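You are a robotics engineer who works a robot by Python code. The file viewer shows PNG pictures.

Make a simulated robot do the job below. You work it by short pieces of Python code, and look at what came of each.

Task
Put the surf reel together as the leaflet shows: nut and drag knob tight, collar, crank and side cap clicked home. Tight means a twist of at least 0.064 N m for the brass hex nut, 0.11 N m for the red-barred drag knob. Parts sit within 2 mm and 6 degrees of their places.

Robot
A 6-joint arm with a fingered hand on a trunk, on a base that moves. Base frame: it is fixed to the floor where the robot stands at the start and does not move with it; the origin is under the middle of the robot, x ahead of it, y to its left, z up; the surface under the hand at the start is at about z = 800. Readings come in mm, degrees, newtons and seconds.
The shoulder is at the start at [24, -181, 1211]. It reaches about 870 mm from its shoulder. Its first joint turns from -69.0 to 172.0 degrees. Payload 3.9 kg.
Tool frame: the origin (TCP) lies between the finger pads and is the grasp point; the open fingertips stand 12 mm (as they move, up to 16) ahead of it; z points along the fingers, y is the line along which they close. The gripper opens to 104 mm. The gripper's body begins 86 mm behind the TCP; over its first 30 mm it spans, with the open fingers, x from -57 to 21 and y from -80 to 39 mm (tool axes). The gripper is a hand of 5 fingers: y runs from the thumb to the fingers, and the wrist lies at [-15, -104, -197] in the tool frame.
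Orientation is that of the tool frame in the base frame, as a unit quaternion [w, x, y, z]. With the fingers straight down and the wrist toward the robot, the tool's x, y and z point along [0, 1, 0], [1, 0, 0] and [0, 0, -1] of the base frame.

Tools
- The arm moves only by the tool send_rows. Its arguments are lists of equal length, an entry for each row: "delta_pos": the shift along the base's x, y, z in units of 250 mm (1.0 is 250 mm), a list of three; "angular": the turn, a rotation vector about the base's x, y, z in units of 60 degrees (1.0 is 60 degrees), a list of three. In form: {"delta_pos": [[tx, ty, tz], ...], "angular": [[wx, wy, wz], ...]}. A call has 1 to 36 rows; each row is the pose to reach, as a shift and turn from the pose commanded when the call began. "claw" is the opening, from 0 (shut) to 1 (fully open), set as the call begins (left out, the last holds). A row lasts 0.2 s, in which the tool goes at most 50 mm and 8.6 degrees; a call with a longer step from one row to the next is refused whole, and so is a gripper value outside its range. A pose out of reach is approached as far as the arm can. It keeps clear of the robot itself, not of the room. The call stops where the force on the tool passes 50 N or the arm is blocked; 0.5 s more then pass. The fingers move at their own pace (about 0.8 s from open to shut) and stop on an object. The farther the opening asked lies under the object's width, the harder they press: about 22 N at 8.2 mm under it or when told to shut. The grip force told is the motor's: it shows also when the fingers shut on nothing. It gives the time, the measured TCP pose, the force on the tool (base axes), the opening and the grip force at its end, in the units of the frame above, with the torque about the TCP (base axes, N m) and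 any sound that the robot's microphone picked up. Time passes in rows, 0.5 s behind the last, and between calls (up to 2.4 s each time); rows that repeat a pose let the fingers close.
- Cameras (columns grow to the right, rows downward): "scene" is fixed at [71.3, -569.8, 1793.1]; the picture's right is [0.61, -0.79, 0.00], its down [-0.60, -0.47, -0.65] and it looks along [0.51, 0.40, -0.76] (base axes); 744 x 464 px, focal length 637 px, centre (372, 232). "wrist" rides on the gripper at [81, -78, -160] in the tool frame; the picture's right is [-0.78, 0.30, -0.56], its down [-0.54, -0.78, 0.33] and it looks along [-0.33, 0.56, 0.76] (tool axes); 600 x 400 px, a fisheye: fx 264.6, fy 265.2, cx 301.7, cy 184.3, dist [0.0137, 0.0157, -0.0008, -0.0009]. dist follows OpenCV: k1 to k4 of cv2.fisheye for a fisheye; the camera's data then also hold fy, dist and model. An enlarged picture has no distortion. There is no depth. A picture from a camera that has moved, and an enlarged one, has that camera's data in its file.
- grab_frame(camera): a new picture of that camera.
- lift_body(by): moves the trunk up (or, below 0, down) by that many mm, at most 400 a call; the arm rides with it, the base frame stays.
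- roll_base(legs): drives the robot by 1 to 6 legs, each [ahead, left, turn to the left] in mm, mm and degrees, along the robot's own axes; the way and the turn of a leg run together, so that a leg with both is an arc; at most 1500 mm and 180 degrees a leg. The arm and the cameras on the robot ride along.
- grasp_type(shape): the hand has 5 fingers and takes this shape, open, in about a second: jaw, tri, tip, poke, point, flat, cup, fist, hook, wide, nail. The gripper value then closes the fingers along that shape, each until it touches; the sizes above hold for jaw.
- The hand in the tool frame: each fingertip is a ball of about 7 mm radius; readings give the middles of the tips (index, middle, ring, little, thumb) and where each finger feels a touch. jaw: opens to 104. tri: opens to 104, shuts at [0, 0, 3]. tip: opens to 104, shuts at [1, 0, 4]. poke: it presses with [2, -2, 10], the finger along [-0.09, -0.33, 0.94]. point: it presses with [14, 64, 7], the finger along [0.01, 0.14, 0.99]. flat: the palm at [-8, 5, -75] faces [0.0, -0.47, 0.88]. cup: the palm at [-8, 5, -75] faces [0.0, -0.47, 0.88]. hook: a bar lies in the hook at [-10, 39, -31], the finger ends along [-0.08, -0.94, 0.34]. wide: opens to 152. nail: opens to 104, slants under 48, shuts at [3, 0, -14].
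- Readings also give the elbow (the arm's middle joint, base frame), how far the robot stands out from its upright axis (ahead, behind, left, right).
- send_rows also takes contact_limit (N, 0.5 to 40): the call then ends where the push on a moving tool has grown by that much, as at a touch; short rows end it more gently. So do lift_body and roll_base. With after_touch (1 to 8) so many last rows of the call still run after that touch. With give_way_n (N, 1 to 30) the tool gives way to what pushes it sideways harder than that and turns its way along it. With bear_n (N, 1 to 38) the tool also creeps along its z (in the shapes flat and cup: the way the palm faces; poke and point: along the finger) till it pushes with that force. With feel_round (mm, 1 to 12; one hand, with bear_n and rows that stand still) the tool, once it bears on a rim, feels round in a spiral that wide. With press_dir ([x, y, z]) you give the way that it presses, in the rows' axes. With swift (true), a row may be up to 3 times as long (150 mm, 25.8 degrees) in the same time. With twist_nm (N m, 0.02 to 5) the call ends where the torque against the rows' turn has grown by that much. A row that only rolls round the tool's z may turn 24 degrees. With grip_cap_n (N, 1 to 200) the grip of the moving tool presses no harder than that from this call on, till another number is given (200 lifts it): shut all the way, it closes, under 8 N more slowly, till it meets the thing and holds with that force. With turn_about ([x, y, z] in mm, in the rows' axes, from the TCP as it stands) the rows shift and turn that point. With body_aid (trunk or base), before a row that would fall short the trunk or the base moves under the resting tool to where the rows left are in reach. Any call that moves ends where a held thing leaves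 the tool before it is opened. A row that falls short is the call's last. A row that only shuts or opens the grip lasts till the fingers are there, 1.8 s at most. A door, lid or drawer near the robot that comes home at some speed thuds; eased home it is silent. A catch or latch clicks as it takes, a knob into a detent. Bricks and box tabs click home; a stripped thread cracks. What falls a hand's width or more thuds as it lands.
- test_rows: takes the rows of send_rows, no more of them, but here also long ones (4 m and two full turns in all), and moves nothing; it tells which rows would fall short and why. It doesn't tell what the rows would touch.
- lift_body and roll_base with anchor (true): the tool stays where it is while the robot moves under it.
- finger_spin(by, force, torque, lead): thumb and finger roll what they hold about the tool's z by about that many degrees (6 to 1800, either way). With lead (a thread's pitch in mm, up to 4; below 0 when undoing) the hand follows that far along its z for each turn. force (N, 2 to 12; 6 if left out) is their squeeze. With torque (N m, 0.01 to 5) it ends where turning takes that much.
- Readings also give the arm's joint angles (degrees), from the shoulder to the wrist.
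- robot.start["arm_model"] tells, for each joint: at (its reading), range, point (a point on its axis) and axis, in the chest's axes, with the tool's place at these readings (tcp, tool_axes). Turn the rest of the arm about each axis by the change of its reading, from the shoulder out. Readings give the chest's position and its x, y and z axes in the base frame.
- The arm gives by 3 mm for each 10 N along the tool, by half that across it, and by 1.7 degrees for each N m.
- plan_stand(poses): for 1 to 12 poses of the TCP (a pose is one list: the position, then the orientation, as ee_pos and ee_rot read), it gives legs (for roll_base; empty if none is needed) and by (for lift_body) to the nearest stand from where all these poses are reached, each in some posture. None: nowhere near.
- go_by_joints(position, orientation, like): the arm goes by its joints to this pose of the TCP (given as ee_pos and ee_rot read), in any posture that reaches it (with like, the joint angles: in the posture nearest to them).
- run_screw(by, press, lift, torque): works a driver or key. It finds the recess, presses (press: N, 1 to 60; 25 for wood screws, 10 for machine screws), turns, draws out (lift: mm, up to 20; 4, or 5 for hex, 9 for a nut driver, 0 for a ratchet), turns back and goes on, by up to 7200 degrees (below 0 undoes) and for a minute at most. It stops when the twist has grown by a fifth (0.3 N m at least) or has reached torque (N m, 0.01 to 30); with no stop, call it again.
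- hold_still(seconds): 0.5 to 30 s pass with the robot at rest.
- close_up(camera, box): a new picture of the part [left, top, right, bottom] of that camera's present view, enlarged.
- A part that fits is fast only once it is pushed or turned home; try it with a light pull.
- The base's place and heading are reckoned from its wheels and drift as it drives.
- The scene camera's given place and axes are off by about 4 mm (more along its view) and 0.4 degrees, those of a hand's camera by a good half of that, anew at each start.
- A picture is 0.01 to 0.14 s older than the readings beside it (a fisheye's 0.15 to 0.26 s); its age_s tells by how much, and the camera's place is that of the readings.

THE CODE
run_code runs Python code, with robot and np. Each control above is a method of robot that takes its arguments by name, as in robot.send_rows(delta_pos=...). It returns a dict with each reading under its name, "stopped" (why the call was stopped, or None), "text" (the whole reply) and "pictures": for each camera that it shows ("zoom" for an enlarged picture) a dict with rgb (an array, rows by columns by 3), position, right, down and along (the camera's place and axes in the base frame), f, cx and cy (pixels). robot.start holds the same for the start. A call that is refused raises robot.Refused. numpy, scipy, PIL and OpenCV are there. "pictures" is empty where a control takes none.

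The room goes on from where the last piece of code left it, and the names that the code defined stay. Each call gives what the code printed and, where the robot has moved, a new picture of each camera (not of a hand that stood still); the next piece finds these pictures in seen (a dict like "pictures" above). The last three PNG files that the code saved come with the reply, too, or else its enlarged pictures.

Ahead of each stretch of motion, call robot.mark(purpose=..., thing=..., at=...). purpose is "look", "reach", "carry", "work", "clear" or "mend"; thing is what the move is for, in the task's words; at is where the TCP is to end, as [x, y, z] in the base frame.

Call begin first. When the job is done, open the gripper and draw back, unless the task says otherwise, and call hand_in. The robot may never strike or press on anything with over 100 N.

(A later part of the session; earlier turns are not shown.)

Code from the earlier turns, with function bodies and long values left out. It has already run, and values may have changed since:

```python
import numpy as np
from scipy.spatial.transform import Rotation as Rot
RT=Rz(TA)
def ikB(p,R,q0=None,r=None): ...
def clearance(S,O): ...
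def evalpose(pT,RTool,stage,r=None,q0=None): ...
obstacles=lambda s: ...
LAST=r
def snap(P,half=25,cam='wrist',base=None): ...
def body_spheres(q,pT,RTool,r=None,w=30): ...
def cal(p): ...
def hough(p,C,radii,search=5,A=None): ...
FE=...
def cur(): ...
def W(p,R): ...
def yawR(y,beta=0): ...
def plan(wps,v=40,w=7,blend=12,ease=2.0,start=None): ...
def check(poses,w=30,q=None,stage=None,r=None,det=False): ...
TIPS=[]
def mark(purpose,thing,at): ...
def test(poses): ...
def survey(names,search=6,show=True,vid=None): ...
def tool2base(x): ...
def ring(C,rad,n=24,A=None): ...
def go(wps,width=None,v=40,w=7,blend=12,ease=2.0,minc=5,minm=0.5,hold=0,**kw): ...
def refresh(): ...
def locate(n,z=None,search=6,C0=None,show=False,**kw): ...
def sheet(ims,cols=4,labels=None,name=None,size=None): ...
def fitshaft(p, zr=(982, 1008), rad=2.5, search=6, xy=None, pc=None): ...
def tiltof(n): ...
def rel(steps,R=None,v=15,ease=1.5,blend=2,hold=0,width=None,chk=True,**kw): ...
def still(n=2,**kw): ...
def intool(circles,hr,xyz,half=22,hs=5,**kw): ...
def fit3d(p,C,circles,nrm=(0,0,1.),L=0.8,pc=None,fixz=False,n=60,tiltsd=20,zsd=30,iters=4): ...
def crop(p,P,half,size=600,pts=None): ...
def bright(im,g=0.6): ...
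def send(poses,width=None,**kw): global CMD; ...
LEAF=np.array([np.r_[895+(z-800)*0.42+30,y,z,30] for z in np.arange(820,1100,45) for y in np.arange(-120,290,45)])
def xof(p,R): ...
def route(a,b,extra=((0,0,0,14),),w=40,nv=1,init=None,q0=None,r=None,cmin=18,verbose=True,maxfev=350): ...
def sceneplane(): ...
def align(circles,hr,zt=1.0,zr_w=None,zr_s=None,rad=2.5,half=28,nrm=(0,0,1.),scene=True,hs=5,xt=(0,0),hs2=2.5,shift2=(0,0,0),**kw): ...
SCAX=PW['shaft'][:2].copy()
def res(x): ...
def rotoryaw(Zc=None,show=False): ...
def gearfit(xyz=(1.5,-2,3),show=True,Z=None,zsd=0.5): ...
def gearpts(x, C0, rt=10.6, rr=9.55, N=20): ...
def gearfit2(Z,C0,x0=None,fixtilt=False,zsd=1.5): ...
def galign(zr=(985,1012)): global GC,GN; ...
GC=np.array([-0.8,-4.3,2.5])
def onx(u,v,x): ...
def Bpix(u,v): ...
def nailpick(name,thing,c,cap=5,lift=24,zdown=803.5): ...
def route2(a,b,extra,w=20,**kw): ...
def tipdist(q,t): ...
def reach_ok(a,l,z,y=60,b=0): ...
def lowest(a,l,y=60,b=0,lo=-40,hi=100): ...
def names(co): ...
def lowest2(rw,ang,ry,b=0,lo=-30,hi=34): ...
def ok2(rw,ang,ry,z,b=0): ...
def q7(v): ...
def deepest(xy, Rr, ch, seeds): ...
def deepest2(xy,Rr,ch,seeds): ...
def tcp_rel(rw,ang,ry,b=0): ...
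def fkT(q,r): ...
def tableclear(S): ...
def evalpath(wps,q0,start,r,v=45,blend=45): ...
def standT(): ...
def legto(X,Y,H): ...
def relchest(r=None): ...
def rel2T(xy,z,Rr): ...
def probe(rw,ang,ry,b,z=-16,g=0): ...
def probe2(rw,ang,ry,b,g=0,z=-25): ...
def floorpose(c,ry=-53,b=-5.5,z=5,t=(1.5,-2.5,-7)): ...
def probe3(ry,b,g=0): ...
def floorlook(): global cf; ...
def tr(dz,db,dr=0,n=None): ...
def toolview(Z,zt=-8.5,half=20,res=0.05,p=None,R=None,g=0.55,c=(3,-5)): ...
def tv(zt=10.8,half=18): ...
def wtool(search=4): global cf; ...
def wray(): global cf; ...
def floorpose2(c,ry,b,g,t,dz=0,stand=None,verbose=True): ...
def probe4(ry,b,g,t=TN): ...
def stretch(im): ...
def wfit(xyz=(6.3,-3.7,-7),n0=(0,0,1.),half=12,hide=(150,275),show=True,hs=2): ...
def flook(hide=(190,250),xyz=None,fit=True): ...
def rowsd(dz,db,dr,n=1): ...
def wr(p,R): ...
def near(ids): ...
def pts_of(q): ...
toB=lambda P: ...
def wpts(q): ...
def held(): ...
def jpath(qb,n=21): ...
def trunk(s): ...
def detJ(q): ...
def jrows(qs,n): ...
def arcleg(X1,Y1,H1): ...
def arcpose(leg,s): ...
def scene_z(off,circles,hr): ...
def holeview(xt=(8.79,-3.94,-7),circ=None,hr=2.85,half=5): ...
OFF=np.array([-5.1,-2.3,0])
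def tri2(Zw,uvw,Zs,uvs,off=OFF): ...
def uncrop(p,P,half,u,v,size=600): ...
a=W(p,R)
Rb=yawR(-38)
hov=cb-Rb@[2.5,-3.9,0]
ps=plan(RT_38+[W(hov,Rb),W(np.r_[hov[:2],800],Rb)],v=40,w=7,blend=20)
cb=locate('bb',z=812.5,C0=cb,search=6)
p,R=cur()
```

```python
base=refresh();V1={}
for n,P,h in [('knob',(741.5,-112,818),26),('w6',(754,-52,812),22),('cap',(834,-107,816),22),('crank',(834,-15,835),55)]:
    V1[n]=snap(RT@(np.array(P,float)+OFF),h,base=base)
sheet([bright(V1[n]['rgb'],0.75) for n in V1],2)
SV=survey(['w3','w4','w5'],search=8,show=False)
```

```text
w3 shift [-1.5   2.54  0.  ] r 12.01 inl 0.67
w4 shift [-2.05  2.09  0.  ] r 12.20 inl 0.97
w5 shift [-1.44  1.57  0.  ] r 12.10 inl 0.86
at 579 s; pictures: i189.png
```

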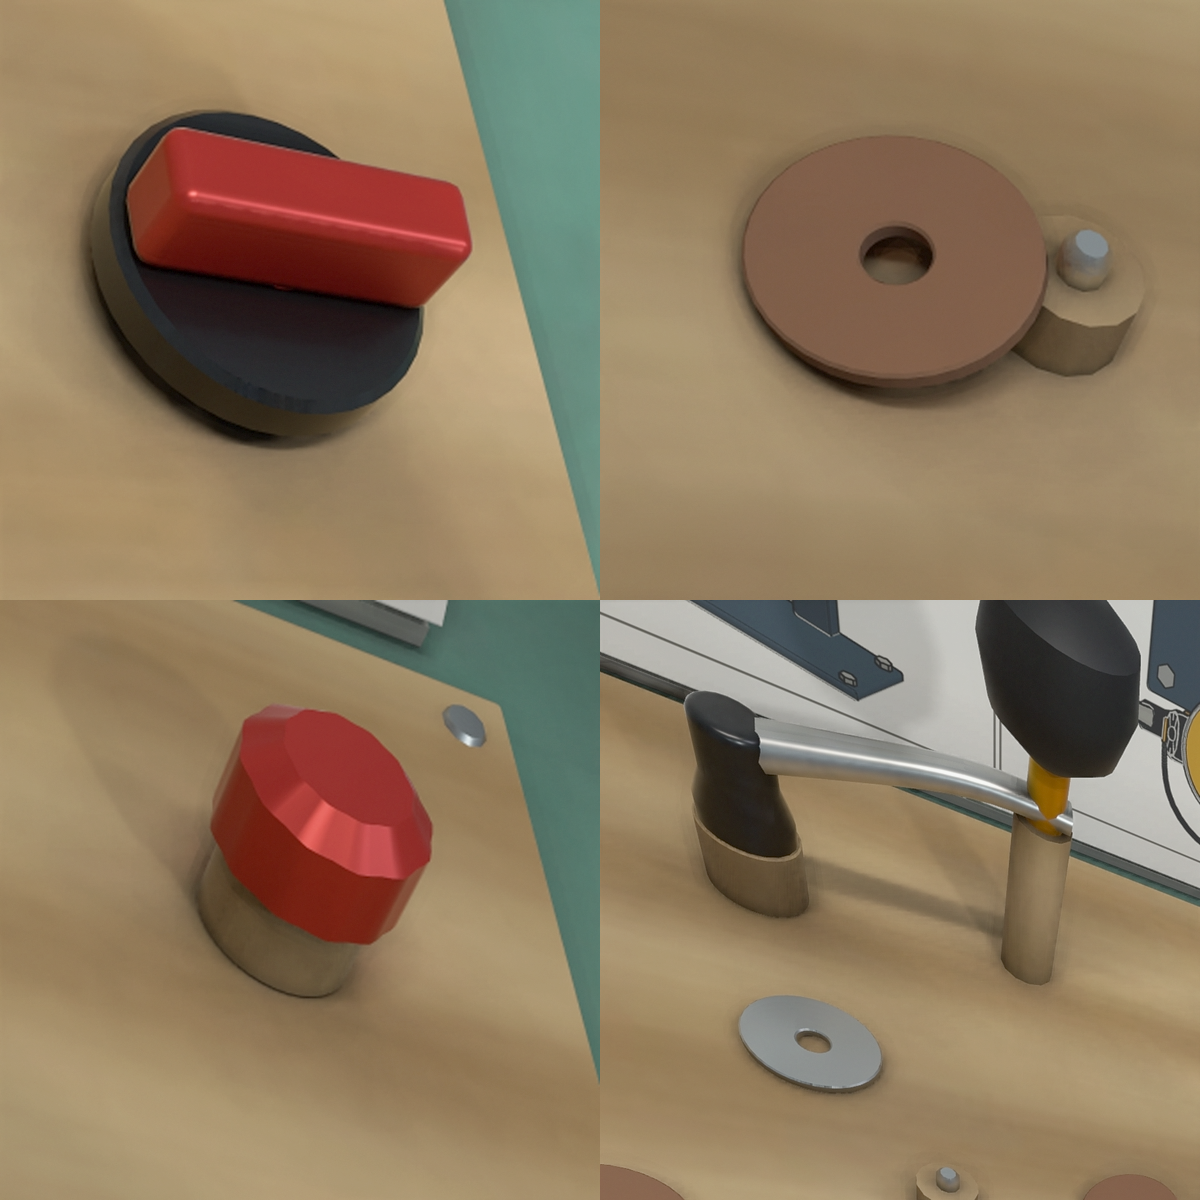

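```python
def naildown(c,xt=(2.6,-3.8),zdown=803.5,width=None):
    p,R=cur();e=c-(p+R@np.array([xt[0],xt[1],0]));e[2]=0
    r=rel([e+[0,0,-min(8,(p[2]-zdown)/2)],e+[0,0,zdown-p[2]]],v=6,ease=1,blend=1,width=width)
    r=still(4,bear_n=3)
naildown(cb)
im=tv(-12,18);sheet([im],1)
```

```text
t 580.5 stop: None | T [ 639.9 -114.   800.8] yaw -37.7 tilt [ 0.2 -0. ] F [ 0.5 -1.   2.1] M [-0.02, -0.03, -0.02] w 26.7 g 0.0 idx [  1.7  20.3 -14.2] thb [  1.9 -20.7 -14.9]
    touch : [[6.2, 15.8, -7.0], None, None, None, None]
    joints allow a turn about the tool's z of : [120.0, -180.0]
    meas-CMD [  80.1 -190.5  464.8] meas-target [-1.2 -0.4 -2.7]
t 581.5 stop: None | T [ 641.6 -112.4  801.4] yaw -37.4 tilt [0.3 0.2] F [0.7 0.9 3.4] M [-0.04, -0.01, 0.03] w 25.4 g 0.1 idx [  1.7  20.3 -14.2] thb [  3.8 -21.7 -15.1]
    mean force : [0.17, -0.09, 3.68]
    touch : [[6.4, 15.9, -6.9], None, None, None, None]
    joints allow a turn about the tool's z of : [120.0, -180.0]
at 582 s; pictures: scene, wrist, i190.png
```

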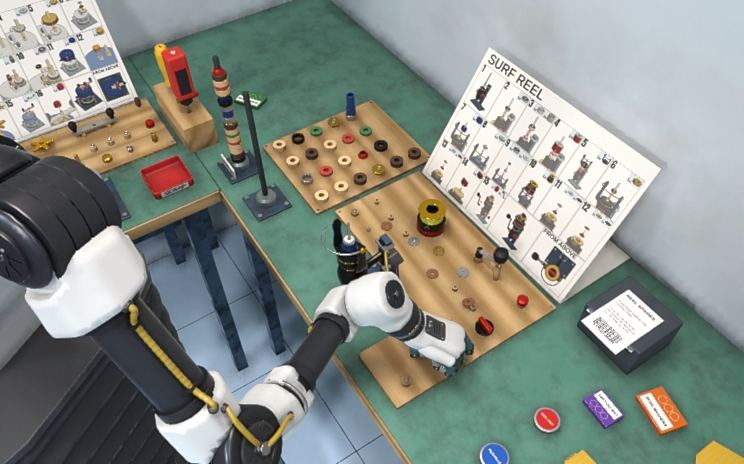

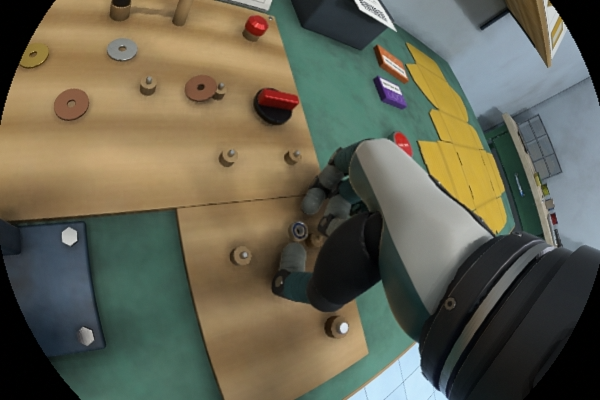

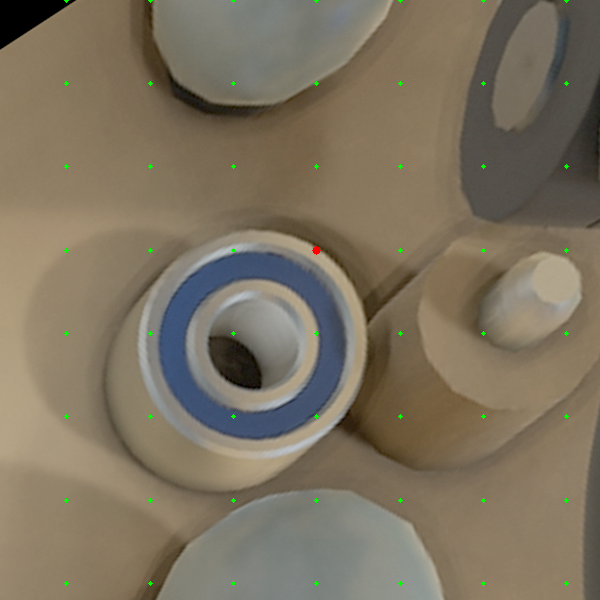

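```python
r=still(4,claw=0,grip_cap_n=5,bear_n=3)
mark('carry','small blue bearing',[580,73,990])
r=rel([[0,0,24]],v=8,ease=1,hold=1)
CB=[(5.76,-0.1),(3.9,-0.1)]
t=intool(CB,[5.76,3.9],[3.5,-4,-12],half=14,hs=4,zsd=0.5)
sheet([bright(intool.im,0.8)],1)
```

```text
t 583.4 stop: None | T [ 641.1 -115.   801.1] yaw -37.7 tilt [0.2 0.1] F [ 0.2 -0.6  4.2] M [-0.03, -0.01, -0.02] w 9.1 g 5.5 idx [  3.9  10.2 -14.2] thb [  3.  -13.6 -15.3]
    mean force : [-0.19, -0.69, 3.27]
    touch : [[4.6, 7.1, -9.3], None, None, None, [2.7, -8.3, -10.2]]
    joints allow a turn about the tool's z of : [120.0, -180.0]
t 584.5 stop: None | T [ 641.3 -114.   825.1] yaw -37.7 tilt [0.1 0.1] F [ 0.1  0.4 -0.4] M [0.03, 0.01, -0.01] w 7.9 g 5.2 idx [  3.9  10.2 -14.2] thb [  3.  -13.6 -15.3]
    touch : [[2.5, 4.7, -10.0], None, None, None, [2.3, -8.1, -9.7]]
    joints allow a turn about the tool's z of : [120.0, -80.0]
    meas-CMD [  81.5 -190.5  465.1] meas-target [0.2 1.  0. ]
tool [  6.27  -6.43 -11.99] table [ 639.21 -105.62  837.02] tilt [5.3 4.5] inl 0.60
at 585 s; pictures: scene, wrist, i191.png
```

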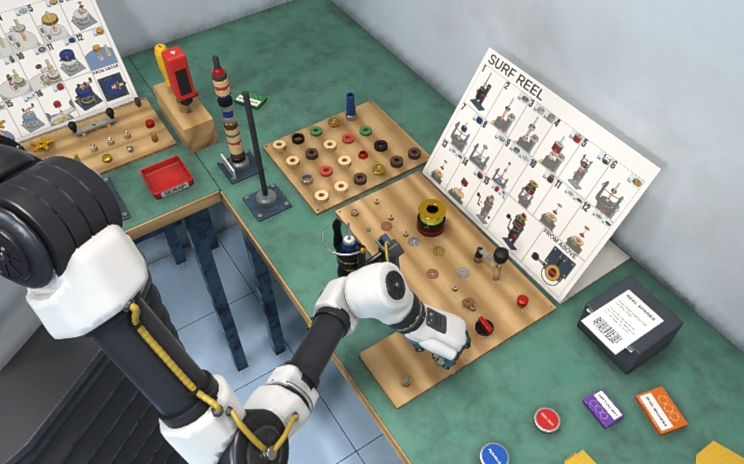

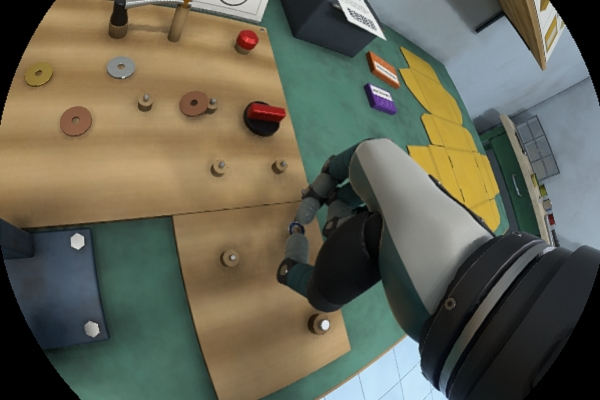

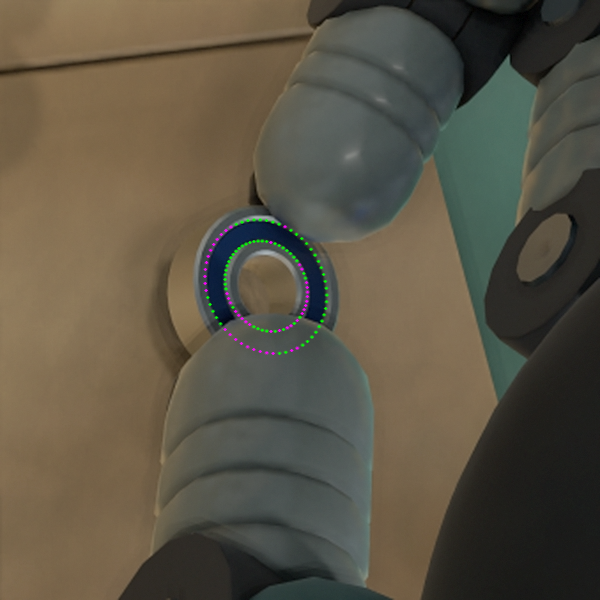

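```python
def toolaz(a):  # table azimuth of a tool-frame azimuth
    p,R=cur();v=R@[np.cos(np.radians(a)),np.sin(np.radians(a)),0];return np.degrees(np.arctan2(v[1],v[0]))
def within(a0,w): return lambda th:np.abs((th-a0+180)%360-180)<w
def CBf():
    th_,ix,cam=toolaz(-80),toolaz(100),toolaz(-45)
    vis=lambda th:~within(th_,52)(th)&~within(ix,22)(th)
    return [(5.76,-0.15,vis),(3.95,-0.15,lambda th:~within(th_,45)(th)),(7.0,-4.8,within(toolaz(-10),50)),(7.0,-0.3,lambda th:within(toolaz(185),35)(th)|within(toolaz(55),15)(th))]
ims=[]
for z in (-12,-10):
    t=intool(CBf(),[5.76,3.9],[5.5,-5.5,z],half=12,hs=2,zsd=0.5,L=0.5);print(fit3d.scale);ims.append(bright(intool.im,0.7))
t=intool(CBf(),[5.76,3.9],[5.5,-5.5,-11],half=12,hs=2,L=0.5)
sheet(ims,2)
```

```text
tool [  6.2   -6.44 -12.  ] table [ 639.15 -105.67  837.03] tilt [3.9 3.9] inl 0.83
0.9566710583240439
tool [  5.2   -5.46 -10.  ] table [ 639.32 -107.05  835.03] tilt [3.2 4.1] inl 0.87
0.9694921203953911
tool [ 2.79 -3.02 -5.16] table [ 639.78 -110.45  830.18] tilt [3.1 4.4] inl 0.85
at 585 s; pictures: i192.png
```

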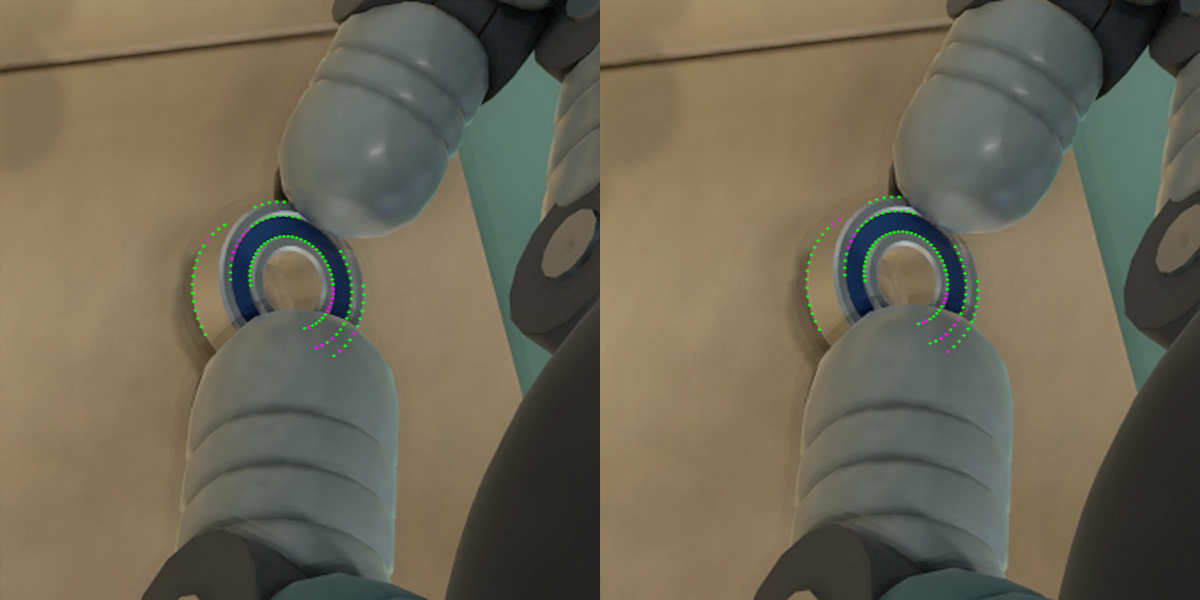

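```python
SHR=np.array([577.7,73.3])
p,R=cur();TB=np.array([5.0,-5.3,-9.7]);nB=R.T@RT.T@intool.n
def overshaft(tp,nt,yaw,z):
    R1=yawR(yaw);n=R1@nt;Q=Rot.from_rotvec(np.cross(n,[0,0,1.])).as_matrix();R2=Q@R1
    return W(np.r_[SHR,z]-R2@tp,R2)
end=overshaft(TB,nB,22,1031);top=W(end[0]+[0,0,12],end[1]);print(end[0],xof(*end).round(1))
a=W(p+[0,0,25],R)
wps=route(a,top,w=10,nv=2,init=[[632,-46,950,-22],[624,13,1035,3]],maxfev=250)
mark('carry','small blue bearing',end[0]+[0,0,-35])
ps=plan([a]+wps,v=40,w=7,blend=18);ps+=[(end[0]+[0,0,k],end[1]) for k in (7,3,0,0,0)]
m,c,j=check(ps,w=10);tx=test(ps);print(tx)
if m>1 and c>8 and 'short' not in tx:
    r=send(ps)
    off=align(CBf(),[5.76,3.9],zt=TB[2],zr_w=(985,1012),xt=TB[:2],zsd=0.5,half=24,hs=2,hs2=3,L=0.5)
```

```text
[ 584.08852291   71.51736191 1020.8418025 ] [ 584.1   71.5 1020.8   22.     5.5]
route [[635.0, -43.0, 959.0, -17.0], [629.0, 18.0, 1046.0, 2.0]] len 379 pen 6 margin 7 clear -2 q2max 55
check: rows 17 margin 7 clearance 23 ('rotor', 7) step 8 q [-13.  41.   0. 135.  23. -81.  42.]
every row is in reach
t 588.7 stop: None | T [ 584.4   73.  1020.2] yaw 21.8 tilt [-2.4  5. ] F [-0.6  0.5 -0.7] M [0.01, 0.0, -0.01] w 6.1 g 4.8 idx [  4.2   9.8 -13.6] thb [  3.  -13.9 -14.1]
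    mean force : [-0.07, -0.11, -0.01]
    touch : [[2.4, 4.9, -6.1], None, None, None, [1.9, -8.5, -8.4]]
    joints allow a turn about the tool's z of : [60.0, -20.0]
    meas-CMD [  81.  -189.5  464.3] meas-target [ 0.3  1.5 -0.6]
part(wrist) [ 577.26   75.97 1031.86] tilt [-3.3 -0.8] inl 0.93 tool [ 5.91 -6.46 -9.6 ]
  wrist lateral -4.54 along [0.29 0.96 0.  ] r 2.7
  scene lateral 0.51 inl 0.83 [ 581.66   73.38 1031.86]
  part minus shaft [-2.72 -3.91  0.  ] shaft in robot frame [579.98  79.88]
at 589 s; pictures: scene, wrist, i193.png
```

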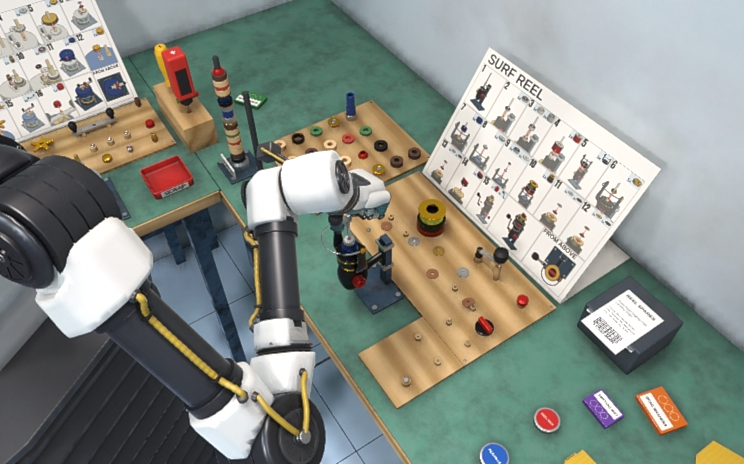

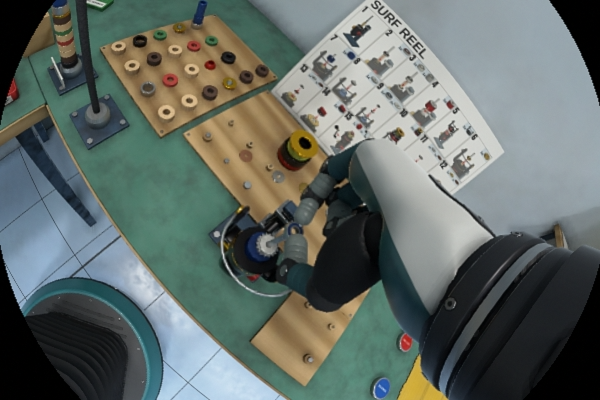

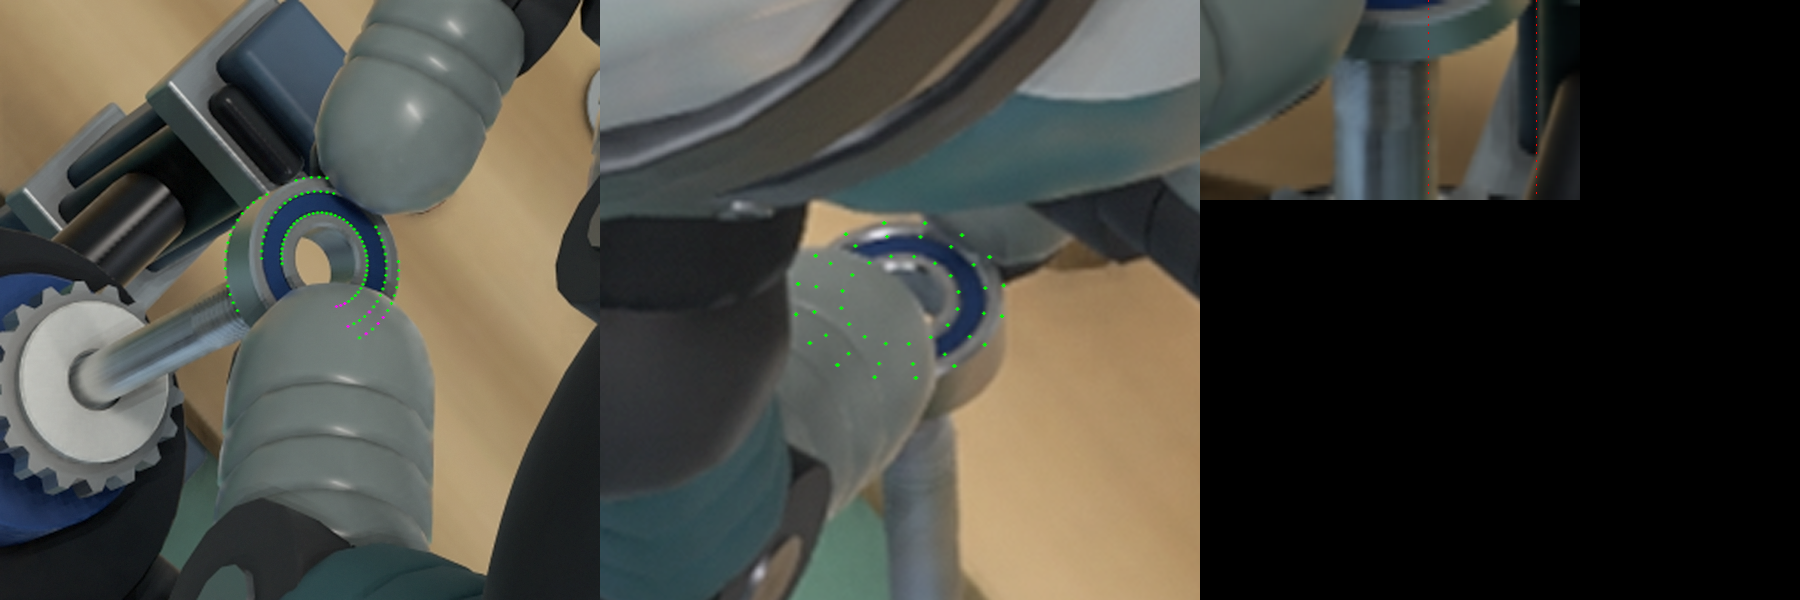

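```python
def align2(circles,hr,xyz,zr_w=(985,1005),half=22,hs=2,hs2=3,scene_c=None,scene_hr=None,srch=3.0,show=True):
    base=refresh();p,R=cur();C=tool2base(xyz)
    Zf=snap(C-[0,0,6],half,base=base);Zc=snap(C-[0,0,10],30,'scene')
    C0=hough(cal(Zf),C,hr,hs);cw,nw,inl,o1=fit3d(Zf,C0,circles,zsd=0.5,L=0.5)
    t=R.T@(RT.T@cw-p);print('part',(RT.T@cw).round(2),'tilt',tiltof(nw),'inl %.2f scale %.3f'%(inl,fit3d.scale),'tool',t.round(2))
    s1=fitshaft(Zf,zr_w,2.5,search=srch,xy=SHR);dw=s1[1]@(cw-s1[0])
    P,n2=sceneplane();guess=cw+(n2@(P-cw))*n2+RT@[3.5,4.4,0]*0
    guess=np.r_[SCAX,cw[2]]+np.r_[(cw[:2]-(RT@np.r_[SHR,0])[:2]),0]
    C0=hough(cal(Zc),guess,scene_hr or hr,hs2);cs,ns,inl2,o2=fit3d(Zc,C0,scene_c or circles,nw,fixz=True,tiltsd=1)
    ds=n2@(cs-P);off=RT.T@np.r_[np.linalg.solve(np.array([s1[1][:2],n2[:2]]),[dw,ds]),0]
    c0=np.array(cal(Zc)['position']);d=cs-c0;s=((SCAX+(RT@off)[:2]-c0[:2])@d[:2])/(d[:2]@d[:2]);zs=(c0+s*d)[2]
    print('  wrist lat %.2f (r %.2f) scene lat %.2f inl %.2f'%(dw,s1[2],ds,inl2),'part minus shaft',off.round(2),'z by scene %.1f'%zs,'shaft',(RT.T@cw-off)[:2].round(1))
    if show: sheet([bright(o1,0.8),bright(crop(Zc,cs,20,600,np.vstack([ring(cs+[0,0,c[1]],c[0],20) for c in (scene_c or circles)[:2]])),0.8),s1[3]],3)
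    align2.c=RT.T@cw;align2.n=RT.T@nw;align2.t=t;align2.z=zs
    return off
def CBs():
    v=within(-10,75);return [(5.76,-0.15,lambda th:within(20,85)(th)),(3.95,-0.15,within(20,70)),(7.0,-0.4,within(-45,35))]
off=align2(CBf(),[5.76,3.9],[5.0,-5.6,-7.8],scene_c=CBs())
```

```text
part [ 578.35   75.65 1029.97] tilt [-2.6 -0.3] inl 0.88 scale 0.986 tool [ 5.02 -5.56 -7.8 ]
  wrist lat 0.23 (r 2.45) scene lat 0.52 inl 0.97 part minus shaft [-0.39  0.38  0.  ] z by scene 1030.3 shaft [578.7  75.3]
at 589 s; pictures: i194.png
```

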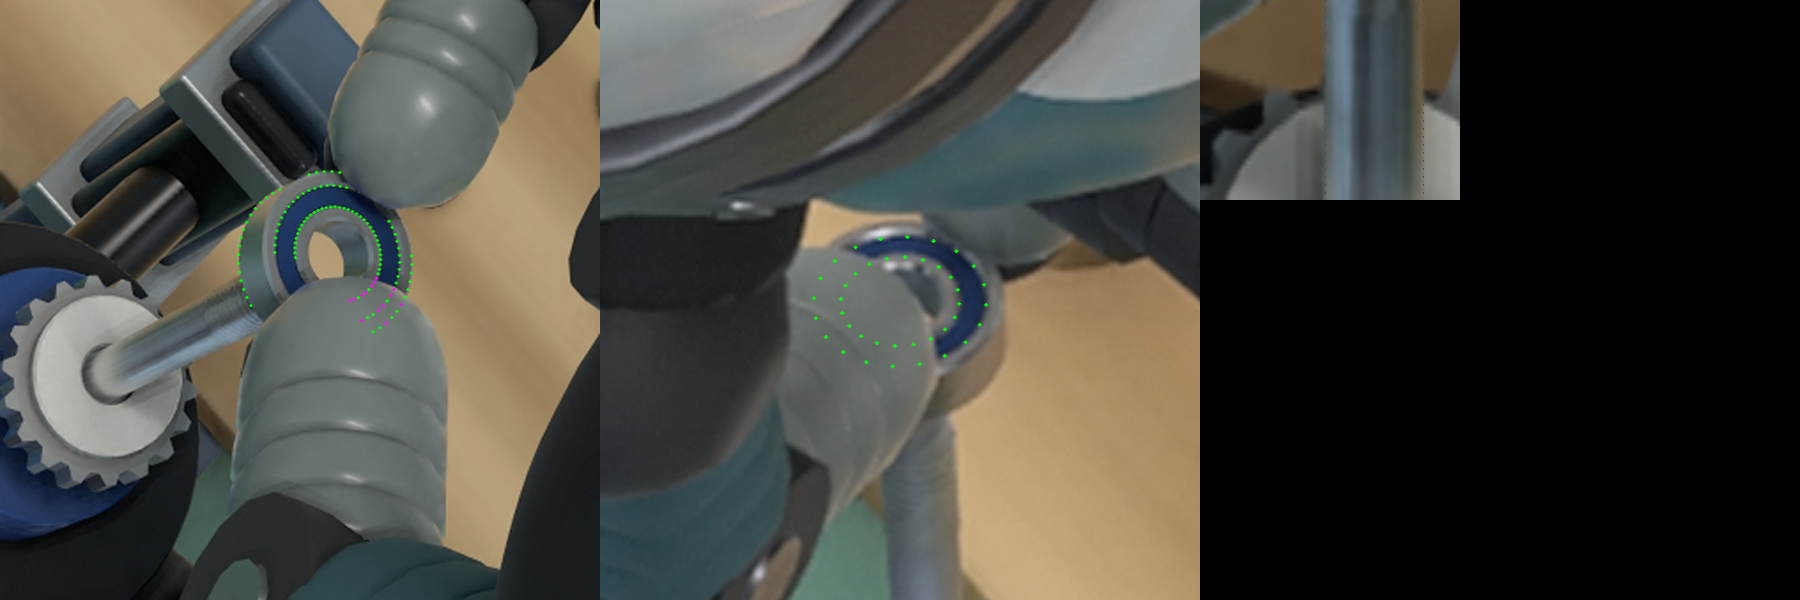

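```python
p,R=cur();d=np.array([0.2,-0.55,-5.2])
r=send([(p+d*k,R) for k in (0.45,0.8,1,1)])
off=align2(CBf(),[5.76,3.9],[5.0,-5.6,-7.8],scene_c=CBs(),zr_w=(983,1000))
```

```text
t 589.6 stop: None | T [ 584.4   70.9 1016. ] yaw 21.8 tilt [-2.4  5. ] F [ 0.4 -0.1 -0.5] M [-0.02, 0.0, 0.0] w 6.1 g 4.9 idx [  4.2   9.8 -13.6] thb [  3.  -13.9 -14.1]
    touch : [[2.1, 3.6, -6.9], None, None, None, [2.2, -8.5, -7.8]]
    joints allow a turn about the tool's z of : [70.0, -20.0]
    meas-CMD [  80.8 -191.   465.3] meas-target [-0.9 -2.3 -0.5]
part [ 577.49   75.52 1024.92] tilt [-3.4 -0.8] inl 0.94 scale 0.985 tool [ 5.03 -5.59 -7.8 ]
  wrist lat 1.09 (r 2.50) scene lat 0.19 inl 0.97 part minus shaft [0.35 1.04 0.  ] z by scene 1024.3 shaft [577.1  74.5]
at 590 s; pictures: scene, wrist, i195.png
```

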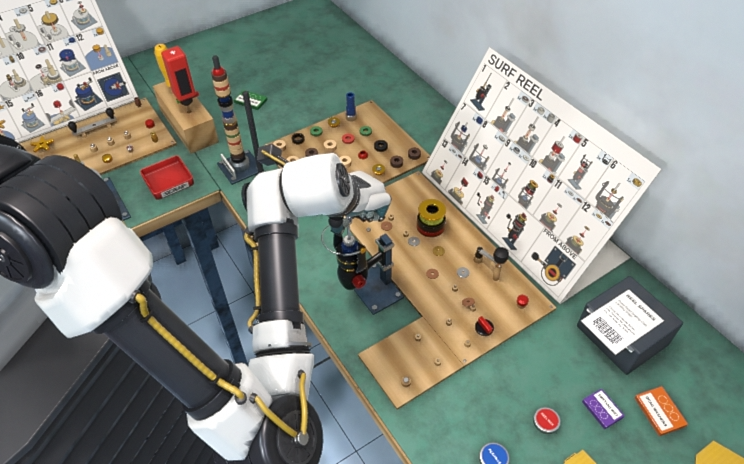

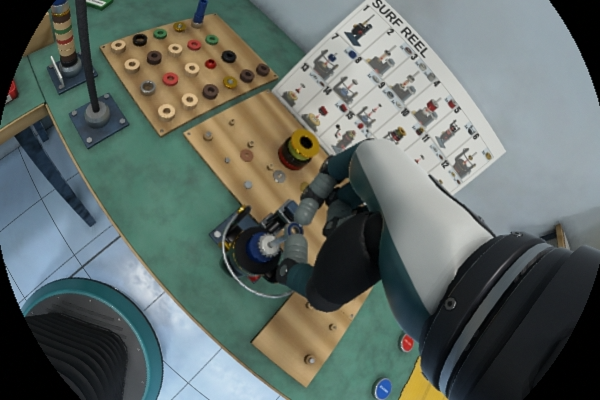

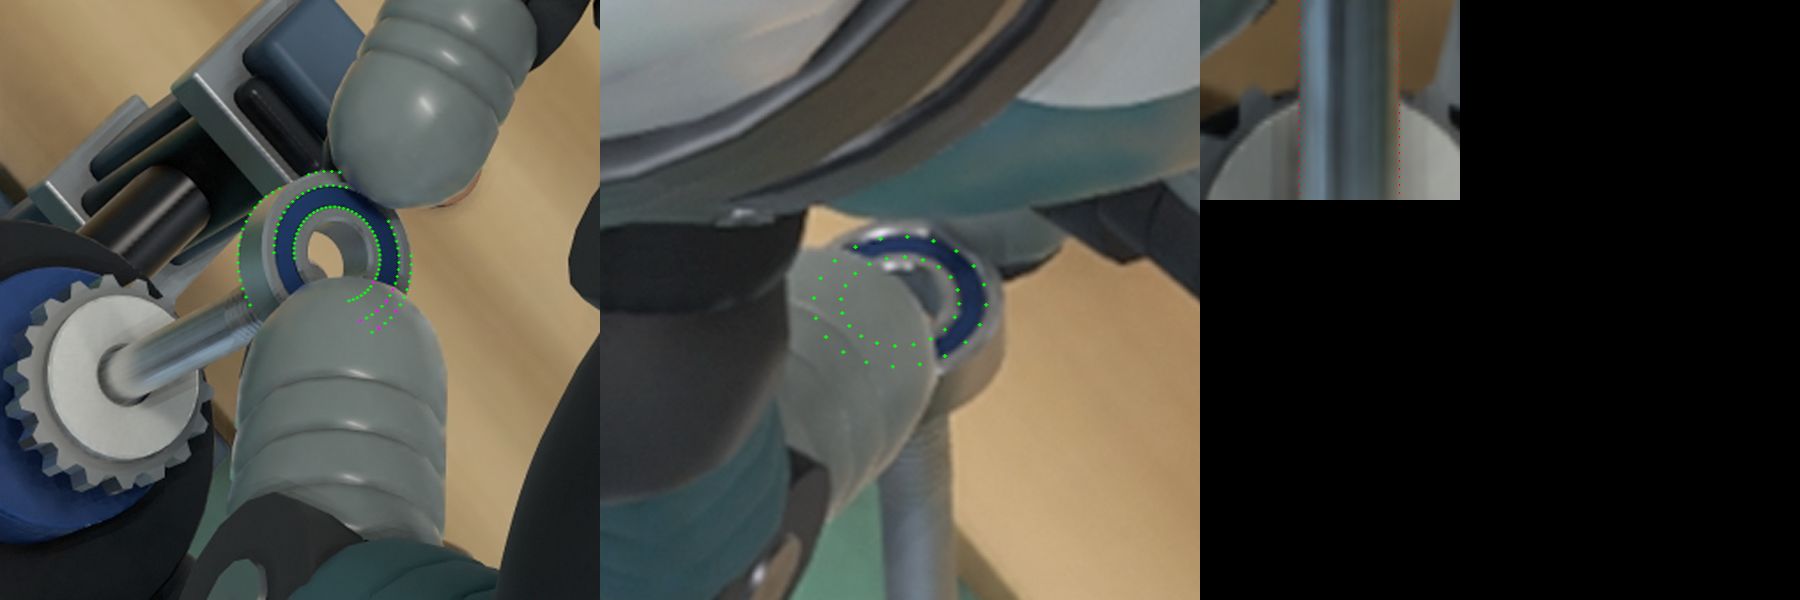

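```python
def dq(d):
    p,R=cur();q0=ikB(RT@p,RT@R,np.array(LAST['joint angles'],float))[0];q1=ikB(RT@(p+np.array(d,float)*10),RT@R,q0)[0];return ((q1-q0)/10)[[0,1,3,4,5,6]]
for d in ([0,0,-1],[-1,0,0],[0,-1,0]): print(d,dq(d).round(3))
p,R=cur();q0=ikB(RT@p,RT@R,np.array(LAST['joint angles'],float))[0];P0=fkT(q0,LAST)[0]
for i in (0,1,3,4,5,6):
    q=q0.copy();q[i]+=0.1;print(i,(fkT(q,LAST)[0]-P0).round(2))
```

```text
[0, 0, -1] [-0.037 -0.197 -0.119 -0.13   0.095 -0.169]
[-1, 0, 0] [-0.136 -0.073  0.166 -0.116 -0.052  0.028]
[0, -1, 0] [-0.403  0.72   0.054  0.208  0.498  0.561]
0 [0.48 0.34 0.64]
1 [ 0.29 -0.34  0.22]
3 [-0.23  0.37  0.55]
4 [-0.28  0.22 -0.16]
5 [0.15 0.31 0.17]
6 [-0.    0.06  0.02]
at 590 s; pictures: none, as the robot has not moved
```

```python
p,R=cur();d=np.array([-0.55,-1.0,0])
r=send([(p+d+[0,0,z],R) for z in (2.5,4.5,3,1.6,0.4,0.4)])
off=align2(CBf(),[5.76,3.9],[5.0,-5.6,-7.8],scene_c=CBs(),zr_w=(983,1000))
```

```text
t 591.0 stop: None | T [ 584.4   70.8 1016.3] yaw 21.8 tilt [-2.3  4.9] F [-0.3 -0.6 -0.9] M [0.04, -0.01, 0.0] w 6.1 g 4.6 idx [  4.2   9.8 -13.6] thb [  3.  -13.9 -14.1]
    touch : [[2.8, 3.7, -7.8], None, None, None, [2.5, -8.8, -8.4]]
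    joints allow a turn about the tool's z of : [60.0, -20.0]
    meas-CMD [  81.3 -190.1  465.2] meas-target [ 0.8 -1.8 -0.7]
part [ 578.24   74.08 1024.46] tilt [-2.9 -0.5] inl 0.91 scale 0.986 tool [ 5.02 -5.57 -7.8 ]
  wrist lat -0.25 (r 2.45) scene lat 0.15 inl 0.97 part minus shaft [-0.27 -0.18  0.  ] z by scene 1024.5 shaft [578.5  74.3]
at 591 s; pictures: scene, wrist, i196.png
```

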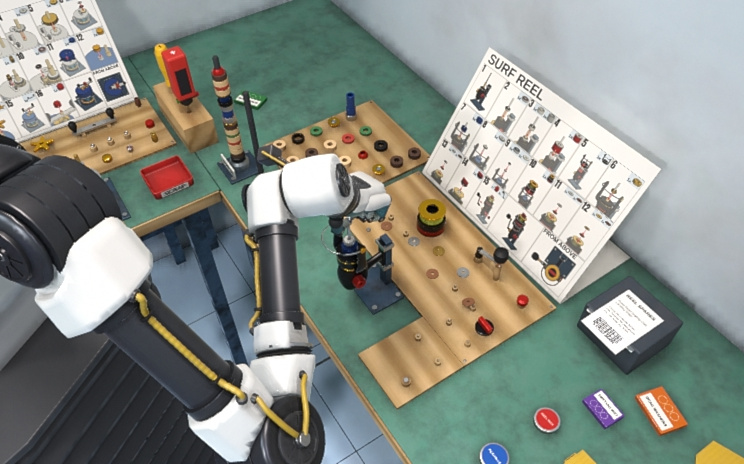

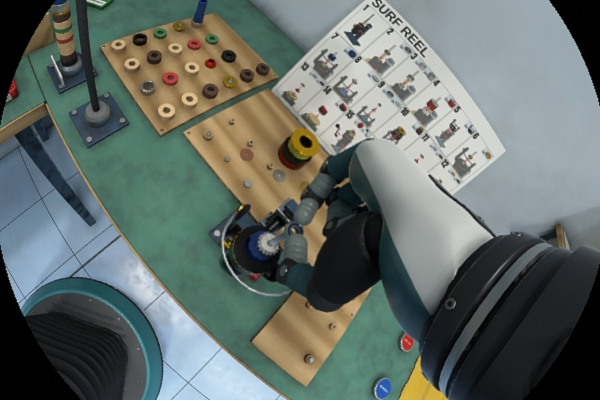

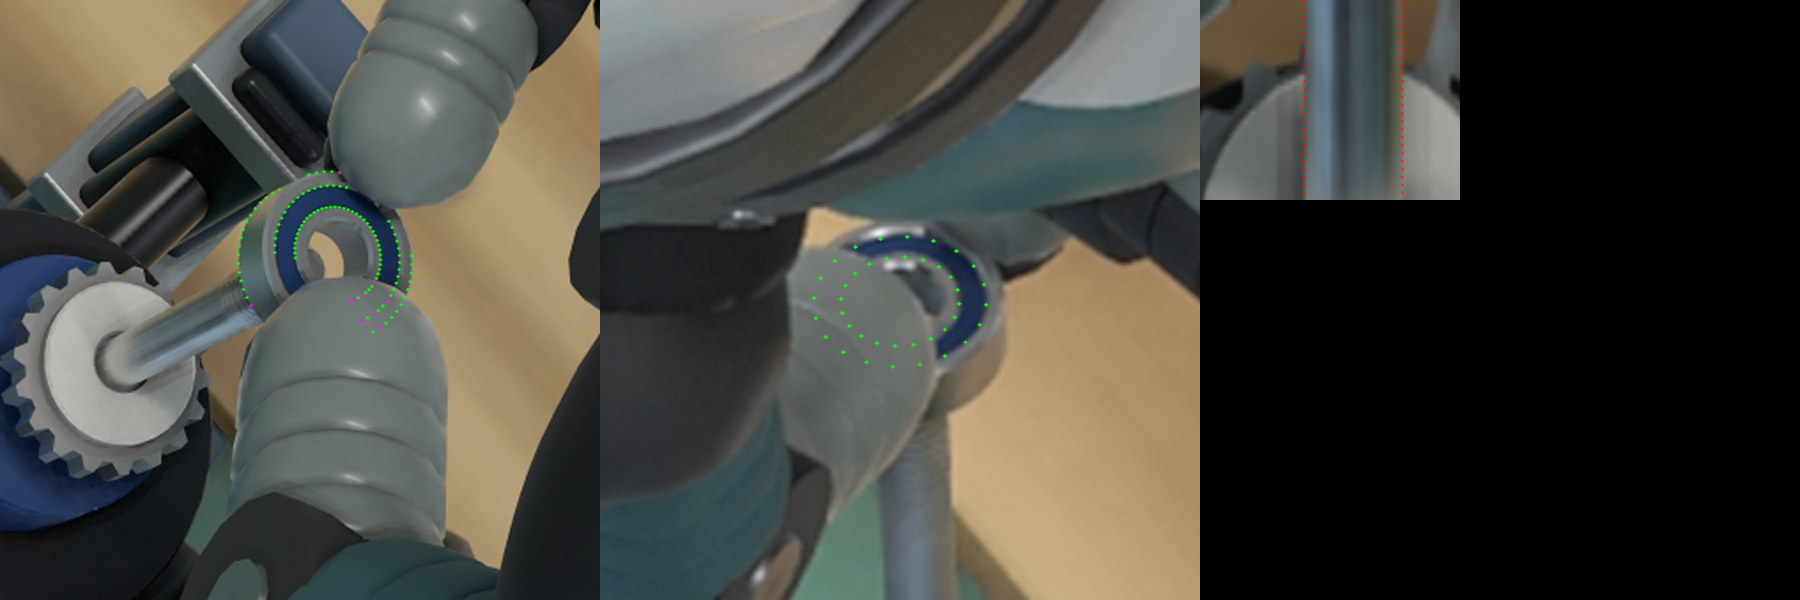

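```python
p,R=cur();d=np.array([0.15,0.0,0])
r=send([(p+d+[0,0,-z],R) for z in (1.5,3,5,8,12,17,22,26)],contact_limit=3)
base=refresh();Z=snap(RT@np.array([578,73,995.]),28,base=base);sheet([Z['rgb']],1)
```

```text
t 593.0 stop: None | T [584.2  70.7 990.1] yaw 21.9 tilt [-2.4  4.9] F [-0.3  0.4  0.3] M [0.0, 0.0, 0.03] w 6.1 g 5.0 idx [  4.2   9.8 -13.6] thb [  3.  -13.9 -14.1]
    touch : [[3.0, 3.7, -6.7], None, None, None, [1.6, -9.0, -7.4]]
    joints allow a turn about the tool's z of : [70.0, -120.0]
    meas-CMD [  81.  -190.3  465. ] meas-target [-0.8 -1.5 -0.1]
at 593 s; pictures: scene, wrist, i197.png
```

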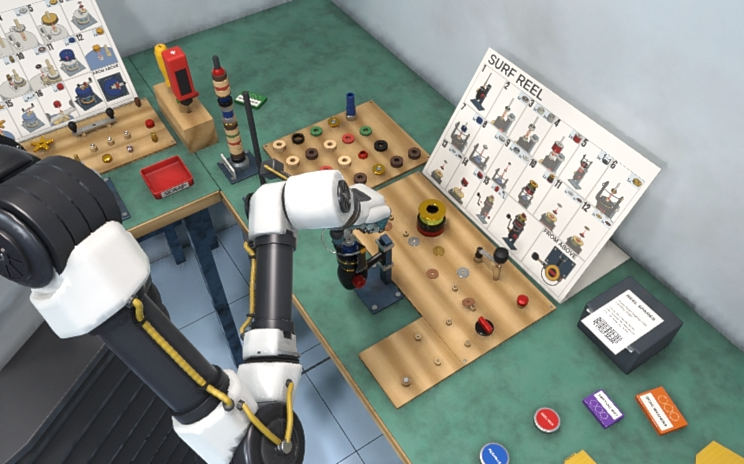

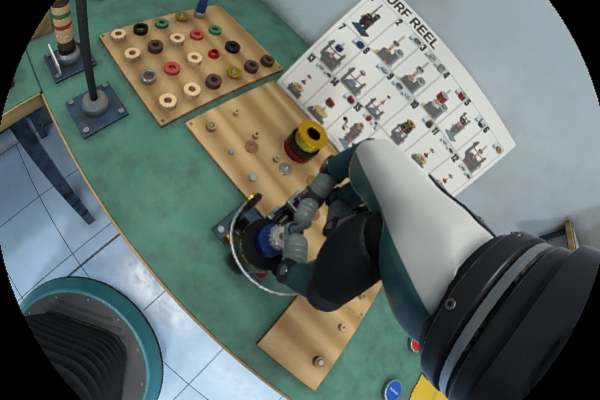

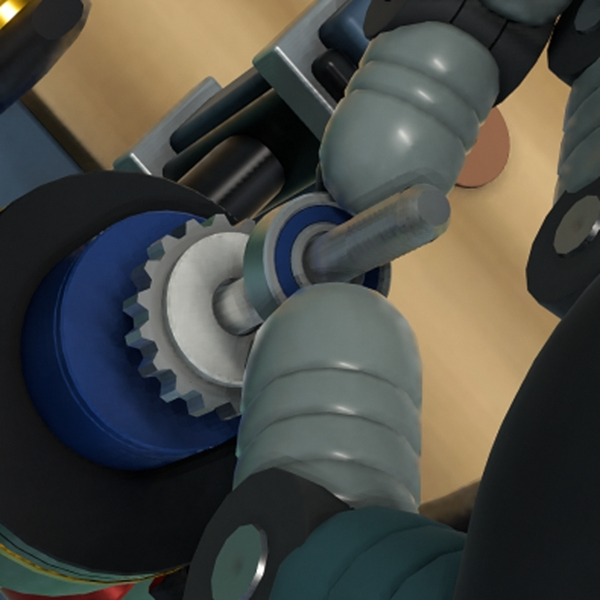

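```python
q0=np.array(LAST['joint angles'])
print('over shaft')
for z in (1010,1050,1080):
    print(z,[(yw,)+tuple(int(round(v)) for v in (lambda o:(o[0],o[2][1],o[2][3]))(evalpose(np.array([580,73,float(z)]),yawR(yw),8,q0=q0))) for yw in (-10,0,10,22,35,50,70,90,110,125)])
print('pick')
for yw in (-45,-30,-15,0,15,30,45,60,75,90,105):
    m,c,q,cc=evalpose(np.array([802,134,861.]),yawR(yw),8,q0=q0);S=body_spheres(q,np.array([802,134,861.]),yawR(yw),w=75)
    print(yw,round(m),round(c),cc and cc[1],q.round(),'leaf %.0f'%clearance(S,{'l':LEAF})[0])
```

```text
over shaft
1010 [(-10, 3, 4, 127), (0, 8, 9, 130), (10, 12, 16, 132), (22, 10, 27, 134), (35, 9, 41, 135), (50, 11, 57, 133), (70, 15, 69, 129), (90, 22, 64, 122), (110, 29, 55, 115), (125, 16, 48, 109)]
1050 [(-10, 7, 4, 130), (0, 9, 10, 134), (10, 8, 18, 136), (22, 5, 32, 139), (35, 5, 53, 139), (50, -99, 88, 136), (70, -99, 67, 132), (90, 20, 111, 124), (110, -26, 137, 103), (125, -28, 143, 97)]
1080 [(-10, 1, 5, 132), (0, 2, 11, 136), (10, 5, 20, 139), (22, 3, 37, 141), (35, -99, 67, 142), (50, -99, 80, 140), (70, -99, 86, 134), (90, -99, 91, 127), (110, -18, 135, 107), (125, -24, 141, 100)]
pick
-45 19 54 rotor [ 48.   5.   0.  21. -36. -64.  91.] leaf 71
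-30 21 29 rotor [ 39.   7.   0.  38. -31. -62.  72.] leaf 61
-15 22 15 rotor [ 34.   9.   0.  48. -23. -57.  55.] leaf 57
0 23 8 shaft [ 31.  11.   0.  54. -11. -54.  36.] leaf 55
15 26 -2 shaft [ 30.  14.   0.  57.   3. -52.  16.] leaf 57
30 29 4 shaft [ 31.  17.   0.  57.  18. -52.  -6.] leaf 64
45 33 23 shaft [ 34.  20.   0.  53.  33. -55. -27.] leaf 72
60 37 48 shaft [ 41.  22.   0.  42.  44. -59. -50.] leaf 70
75 -99 -99 None [ 53.  22.   0.  21.  50. -63. -75.] leaf 70
90 -99 -99 None [ 54.  22.   0.  23.  50. -74. -87.] leaf 74
105 -99 -99 None [ 51.  21.   0.  30.  49. -87. -97.] leaf 82
at 593 s; pictures: none, as the robot has not moved
```

```python
print(GC);print([(t[1],t[2],t[3][[0,1,4]].tolist()) for t in TIPS if t[0]=='tri'][-8:])
p,R=cur();up=W(np.array([p[0]+2,p[1],1032.]),yawR(23));Rs=yawR(52);cs_=np.array([803.,136,860.5])
hov=cs_-Rs@[-1.0,-2.0,0];hov[2]=900
wps=route(up,W(hov,Rs),w=30,nv=1)
mark('clear','small blue bearing',up[0])
ps=[(p,R)]*2+plan([W(p+[0,0,28],R),up]+wps,v=40,blend=10,ease=2.5)
k=next(i for i,x in enumerate(ps) if x[0][2]>1020);m,c,j=check(ps[k:],w=30,q=ikB(RT@ps[k][0],RT@ps[k][1],np.array(LAST['joint angles']))[0]);print(test(ps));print([x[0].round().tolist() for x in ps[:9]])
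```

```text
[-0.8 -4.3  2.5]
[(29.1, 0.1, [[8.5, 24.2, 5.3], [-7.6, 23.9, 4.5], [-0.1, -23.3, 3.2]]), (12.5, 3.7, [[9.4, 13.0, 5.4], [-9.2, 12.1, 3.4], [-0.4, -14.6, 3.0]]), (11.1, 2.7, [[9.9, 12.4, 5.7], [-8.5, 11.5, 2.7], [0.7, -16.1, 3.4]]), (12.1, 5.1, [[9.4, 8.9, 4.1], [-8.7, 12.1, 4.3], [0.5, -13.1, 1.9]]), (11.5, 3.6, [[8.2, 10.2, 4.1], [-8.7, 12.1, 4.3], [-0.7, -14.3, 2.0]]), (11.8, 3.9, [[8.2, 10.2, 4.1], [-8.7, 12.1, 4.3], [-1.2, -13.8, 2.2]]), (11.1, 5.6, [[8.2, 9.4, 4.1], [-8.8, 12.4, 3.1], [0.8, -13.0, 1.5]]), (25.4, 0.0, [[8.8, 19.0, 4.4], [-9.0, 19.3, 2.3], [-0.1, -20.1, 2.6]])]
route [[617.0, 59.0, 1060.0, 16.0]] len 413 pen 2 margin 10 clear 17 q2max 36
check: rows 10 margin 8 clearance 48 ('shaft', 24) step 13 q [ 35.  22.   0.  58.  37. -63. -33.]
every row is in reach
[[585.0, 71.0, 991.0], [585.0, 71.0, 991.0], [585.0, 71.0, 999.0], [585.0, 71.0, 1018.0], [592.0, 68.0, 1037.0], [618.0, 61.0, 1055.0], [646.0, 71.0, 1035.0], [673.0, 83.0, 1012.0], [701.0, 94.0, 988.0]]
at 593 s; pictures: scene, wrist
```

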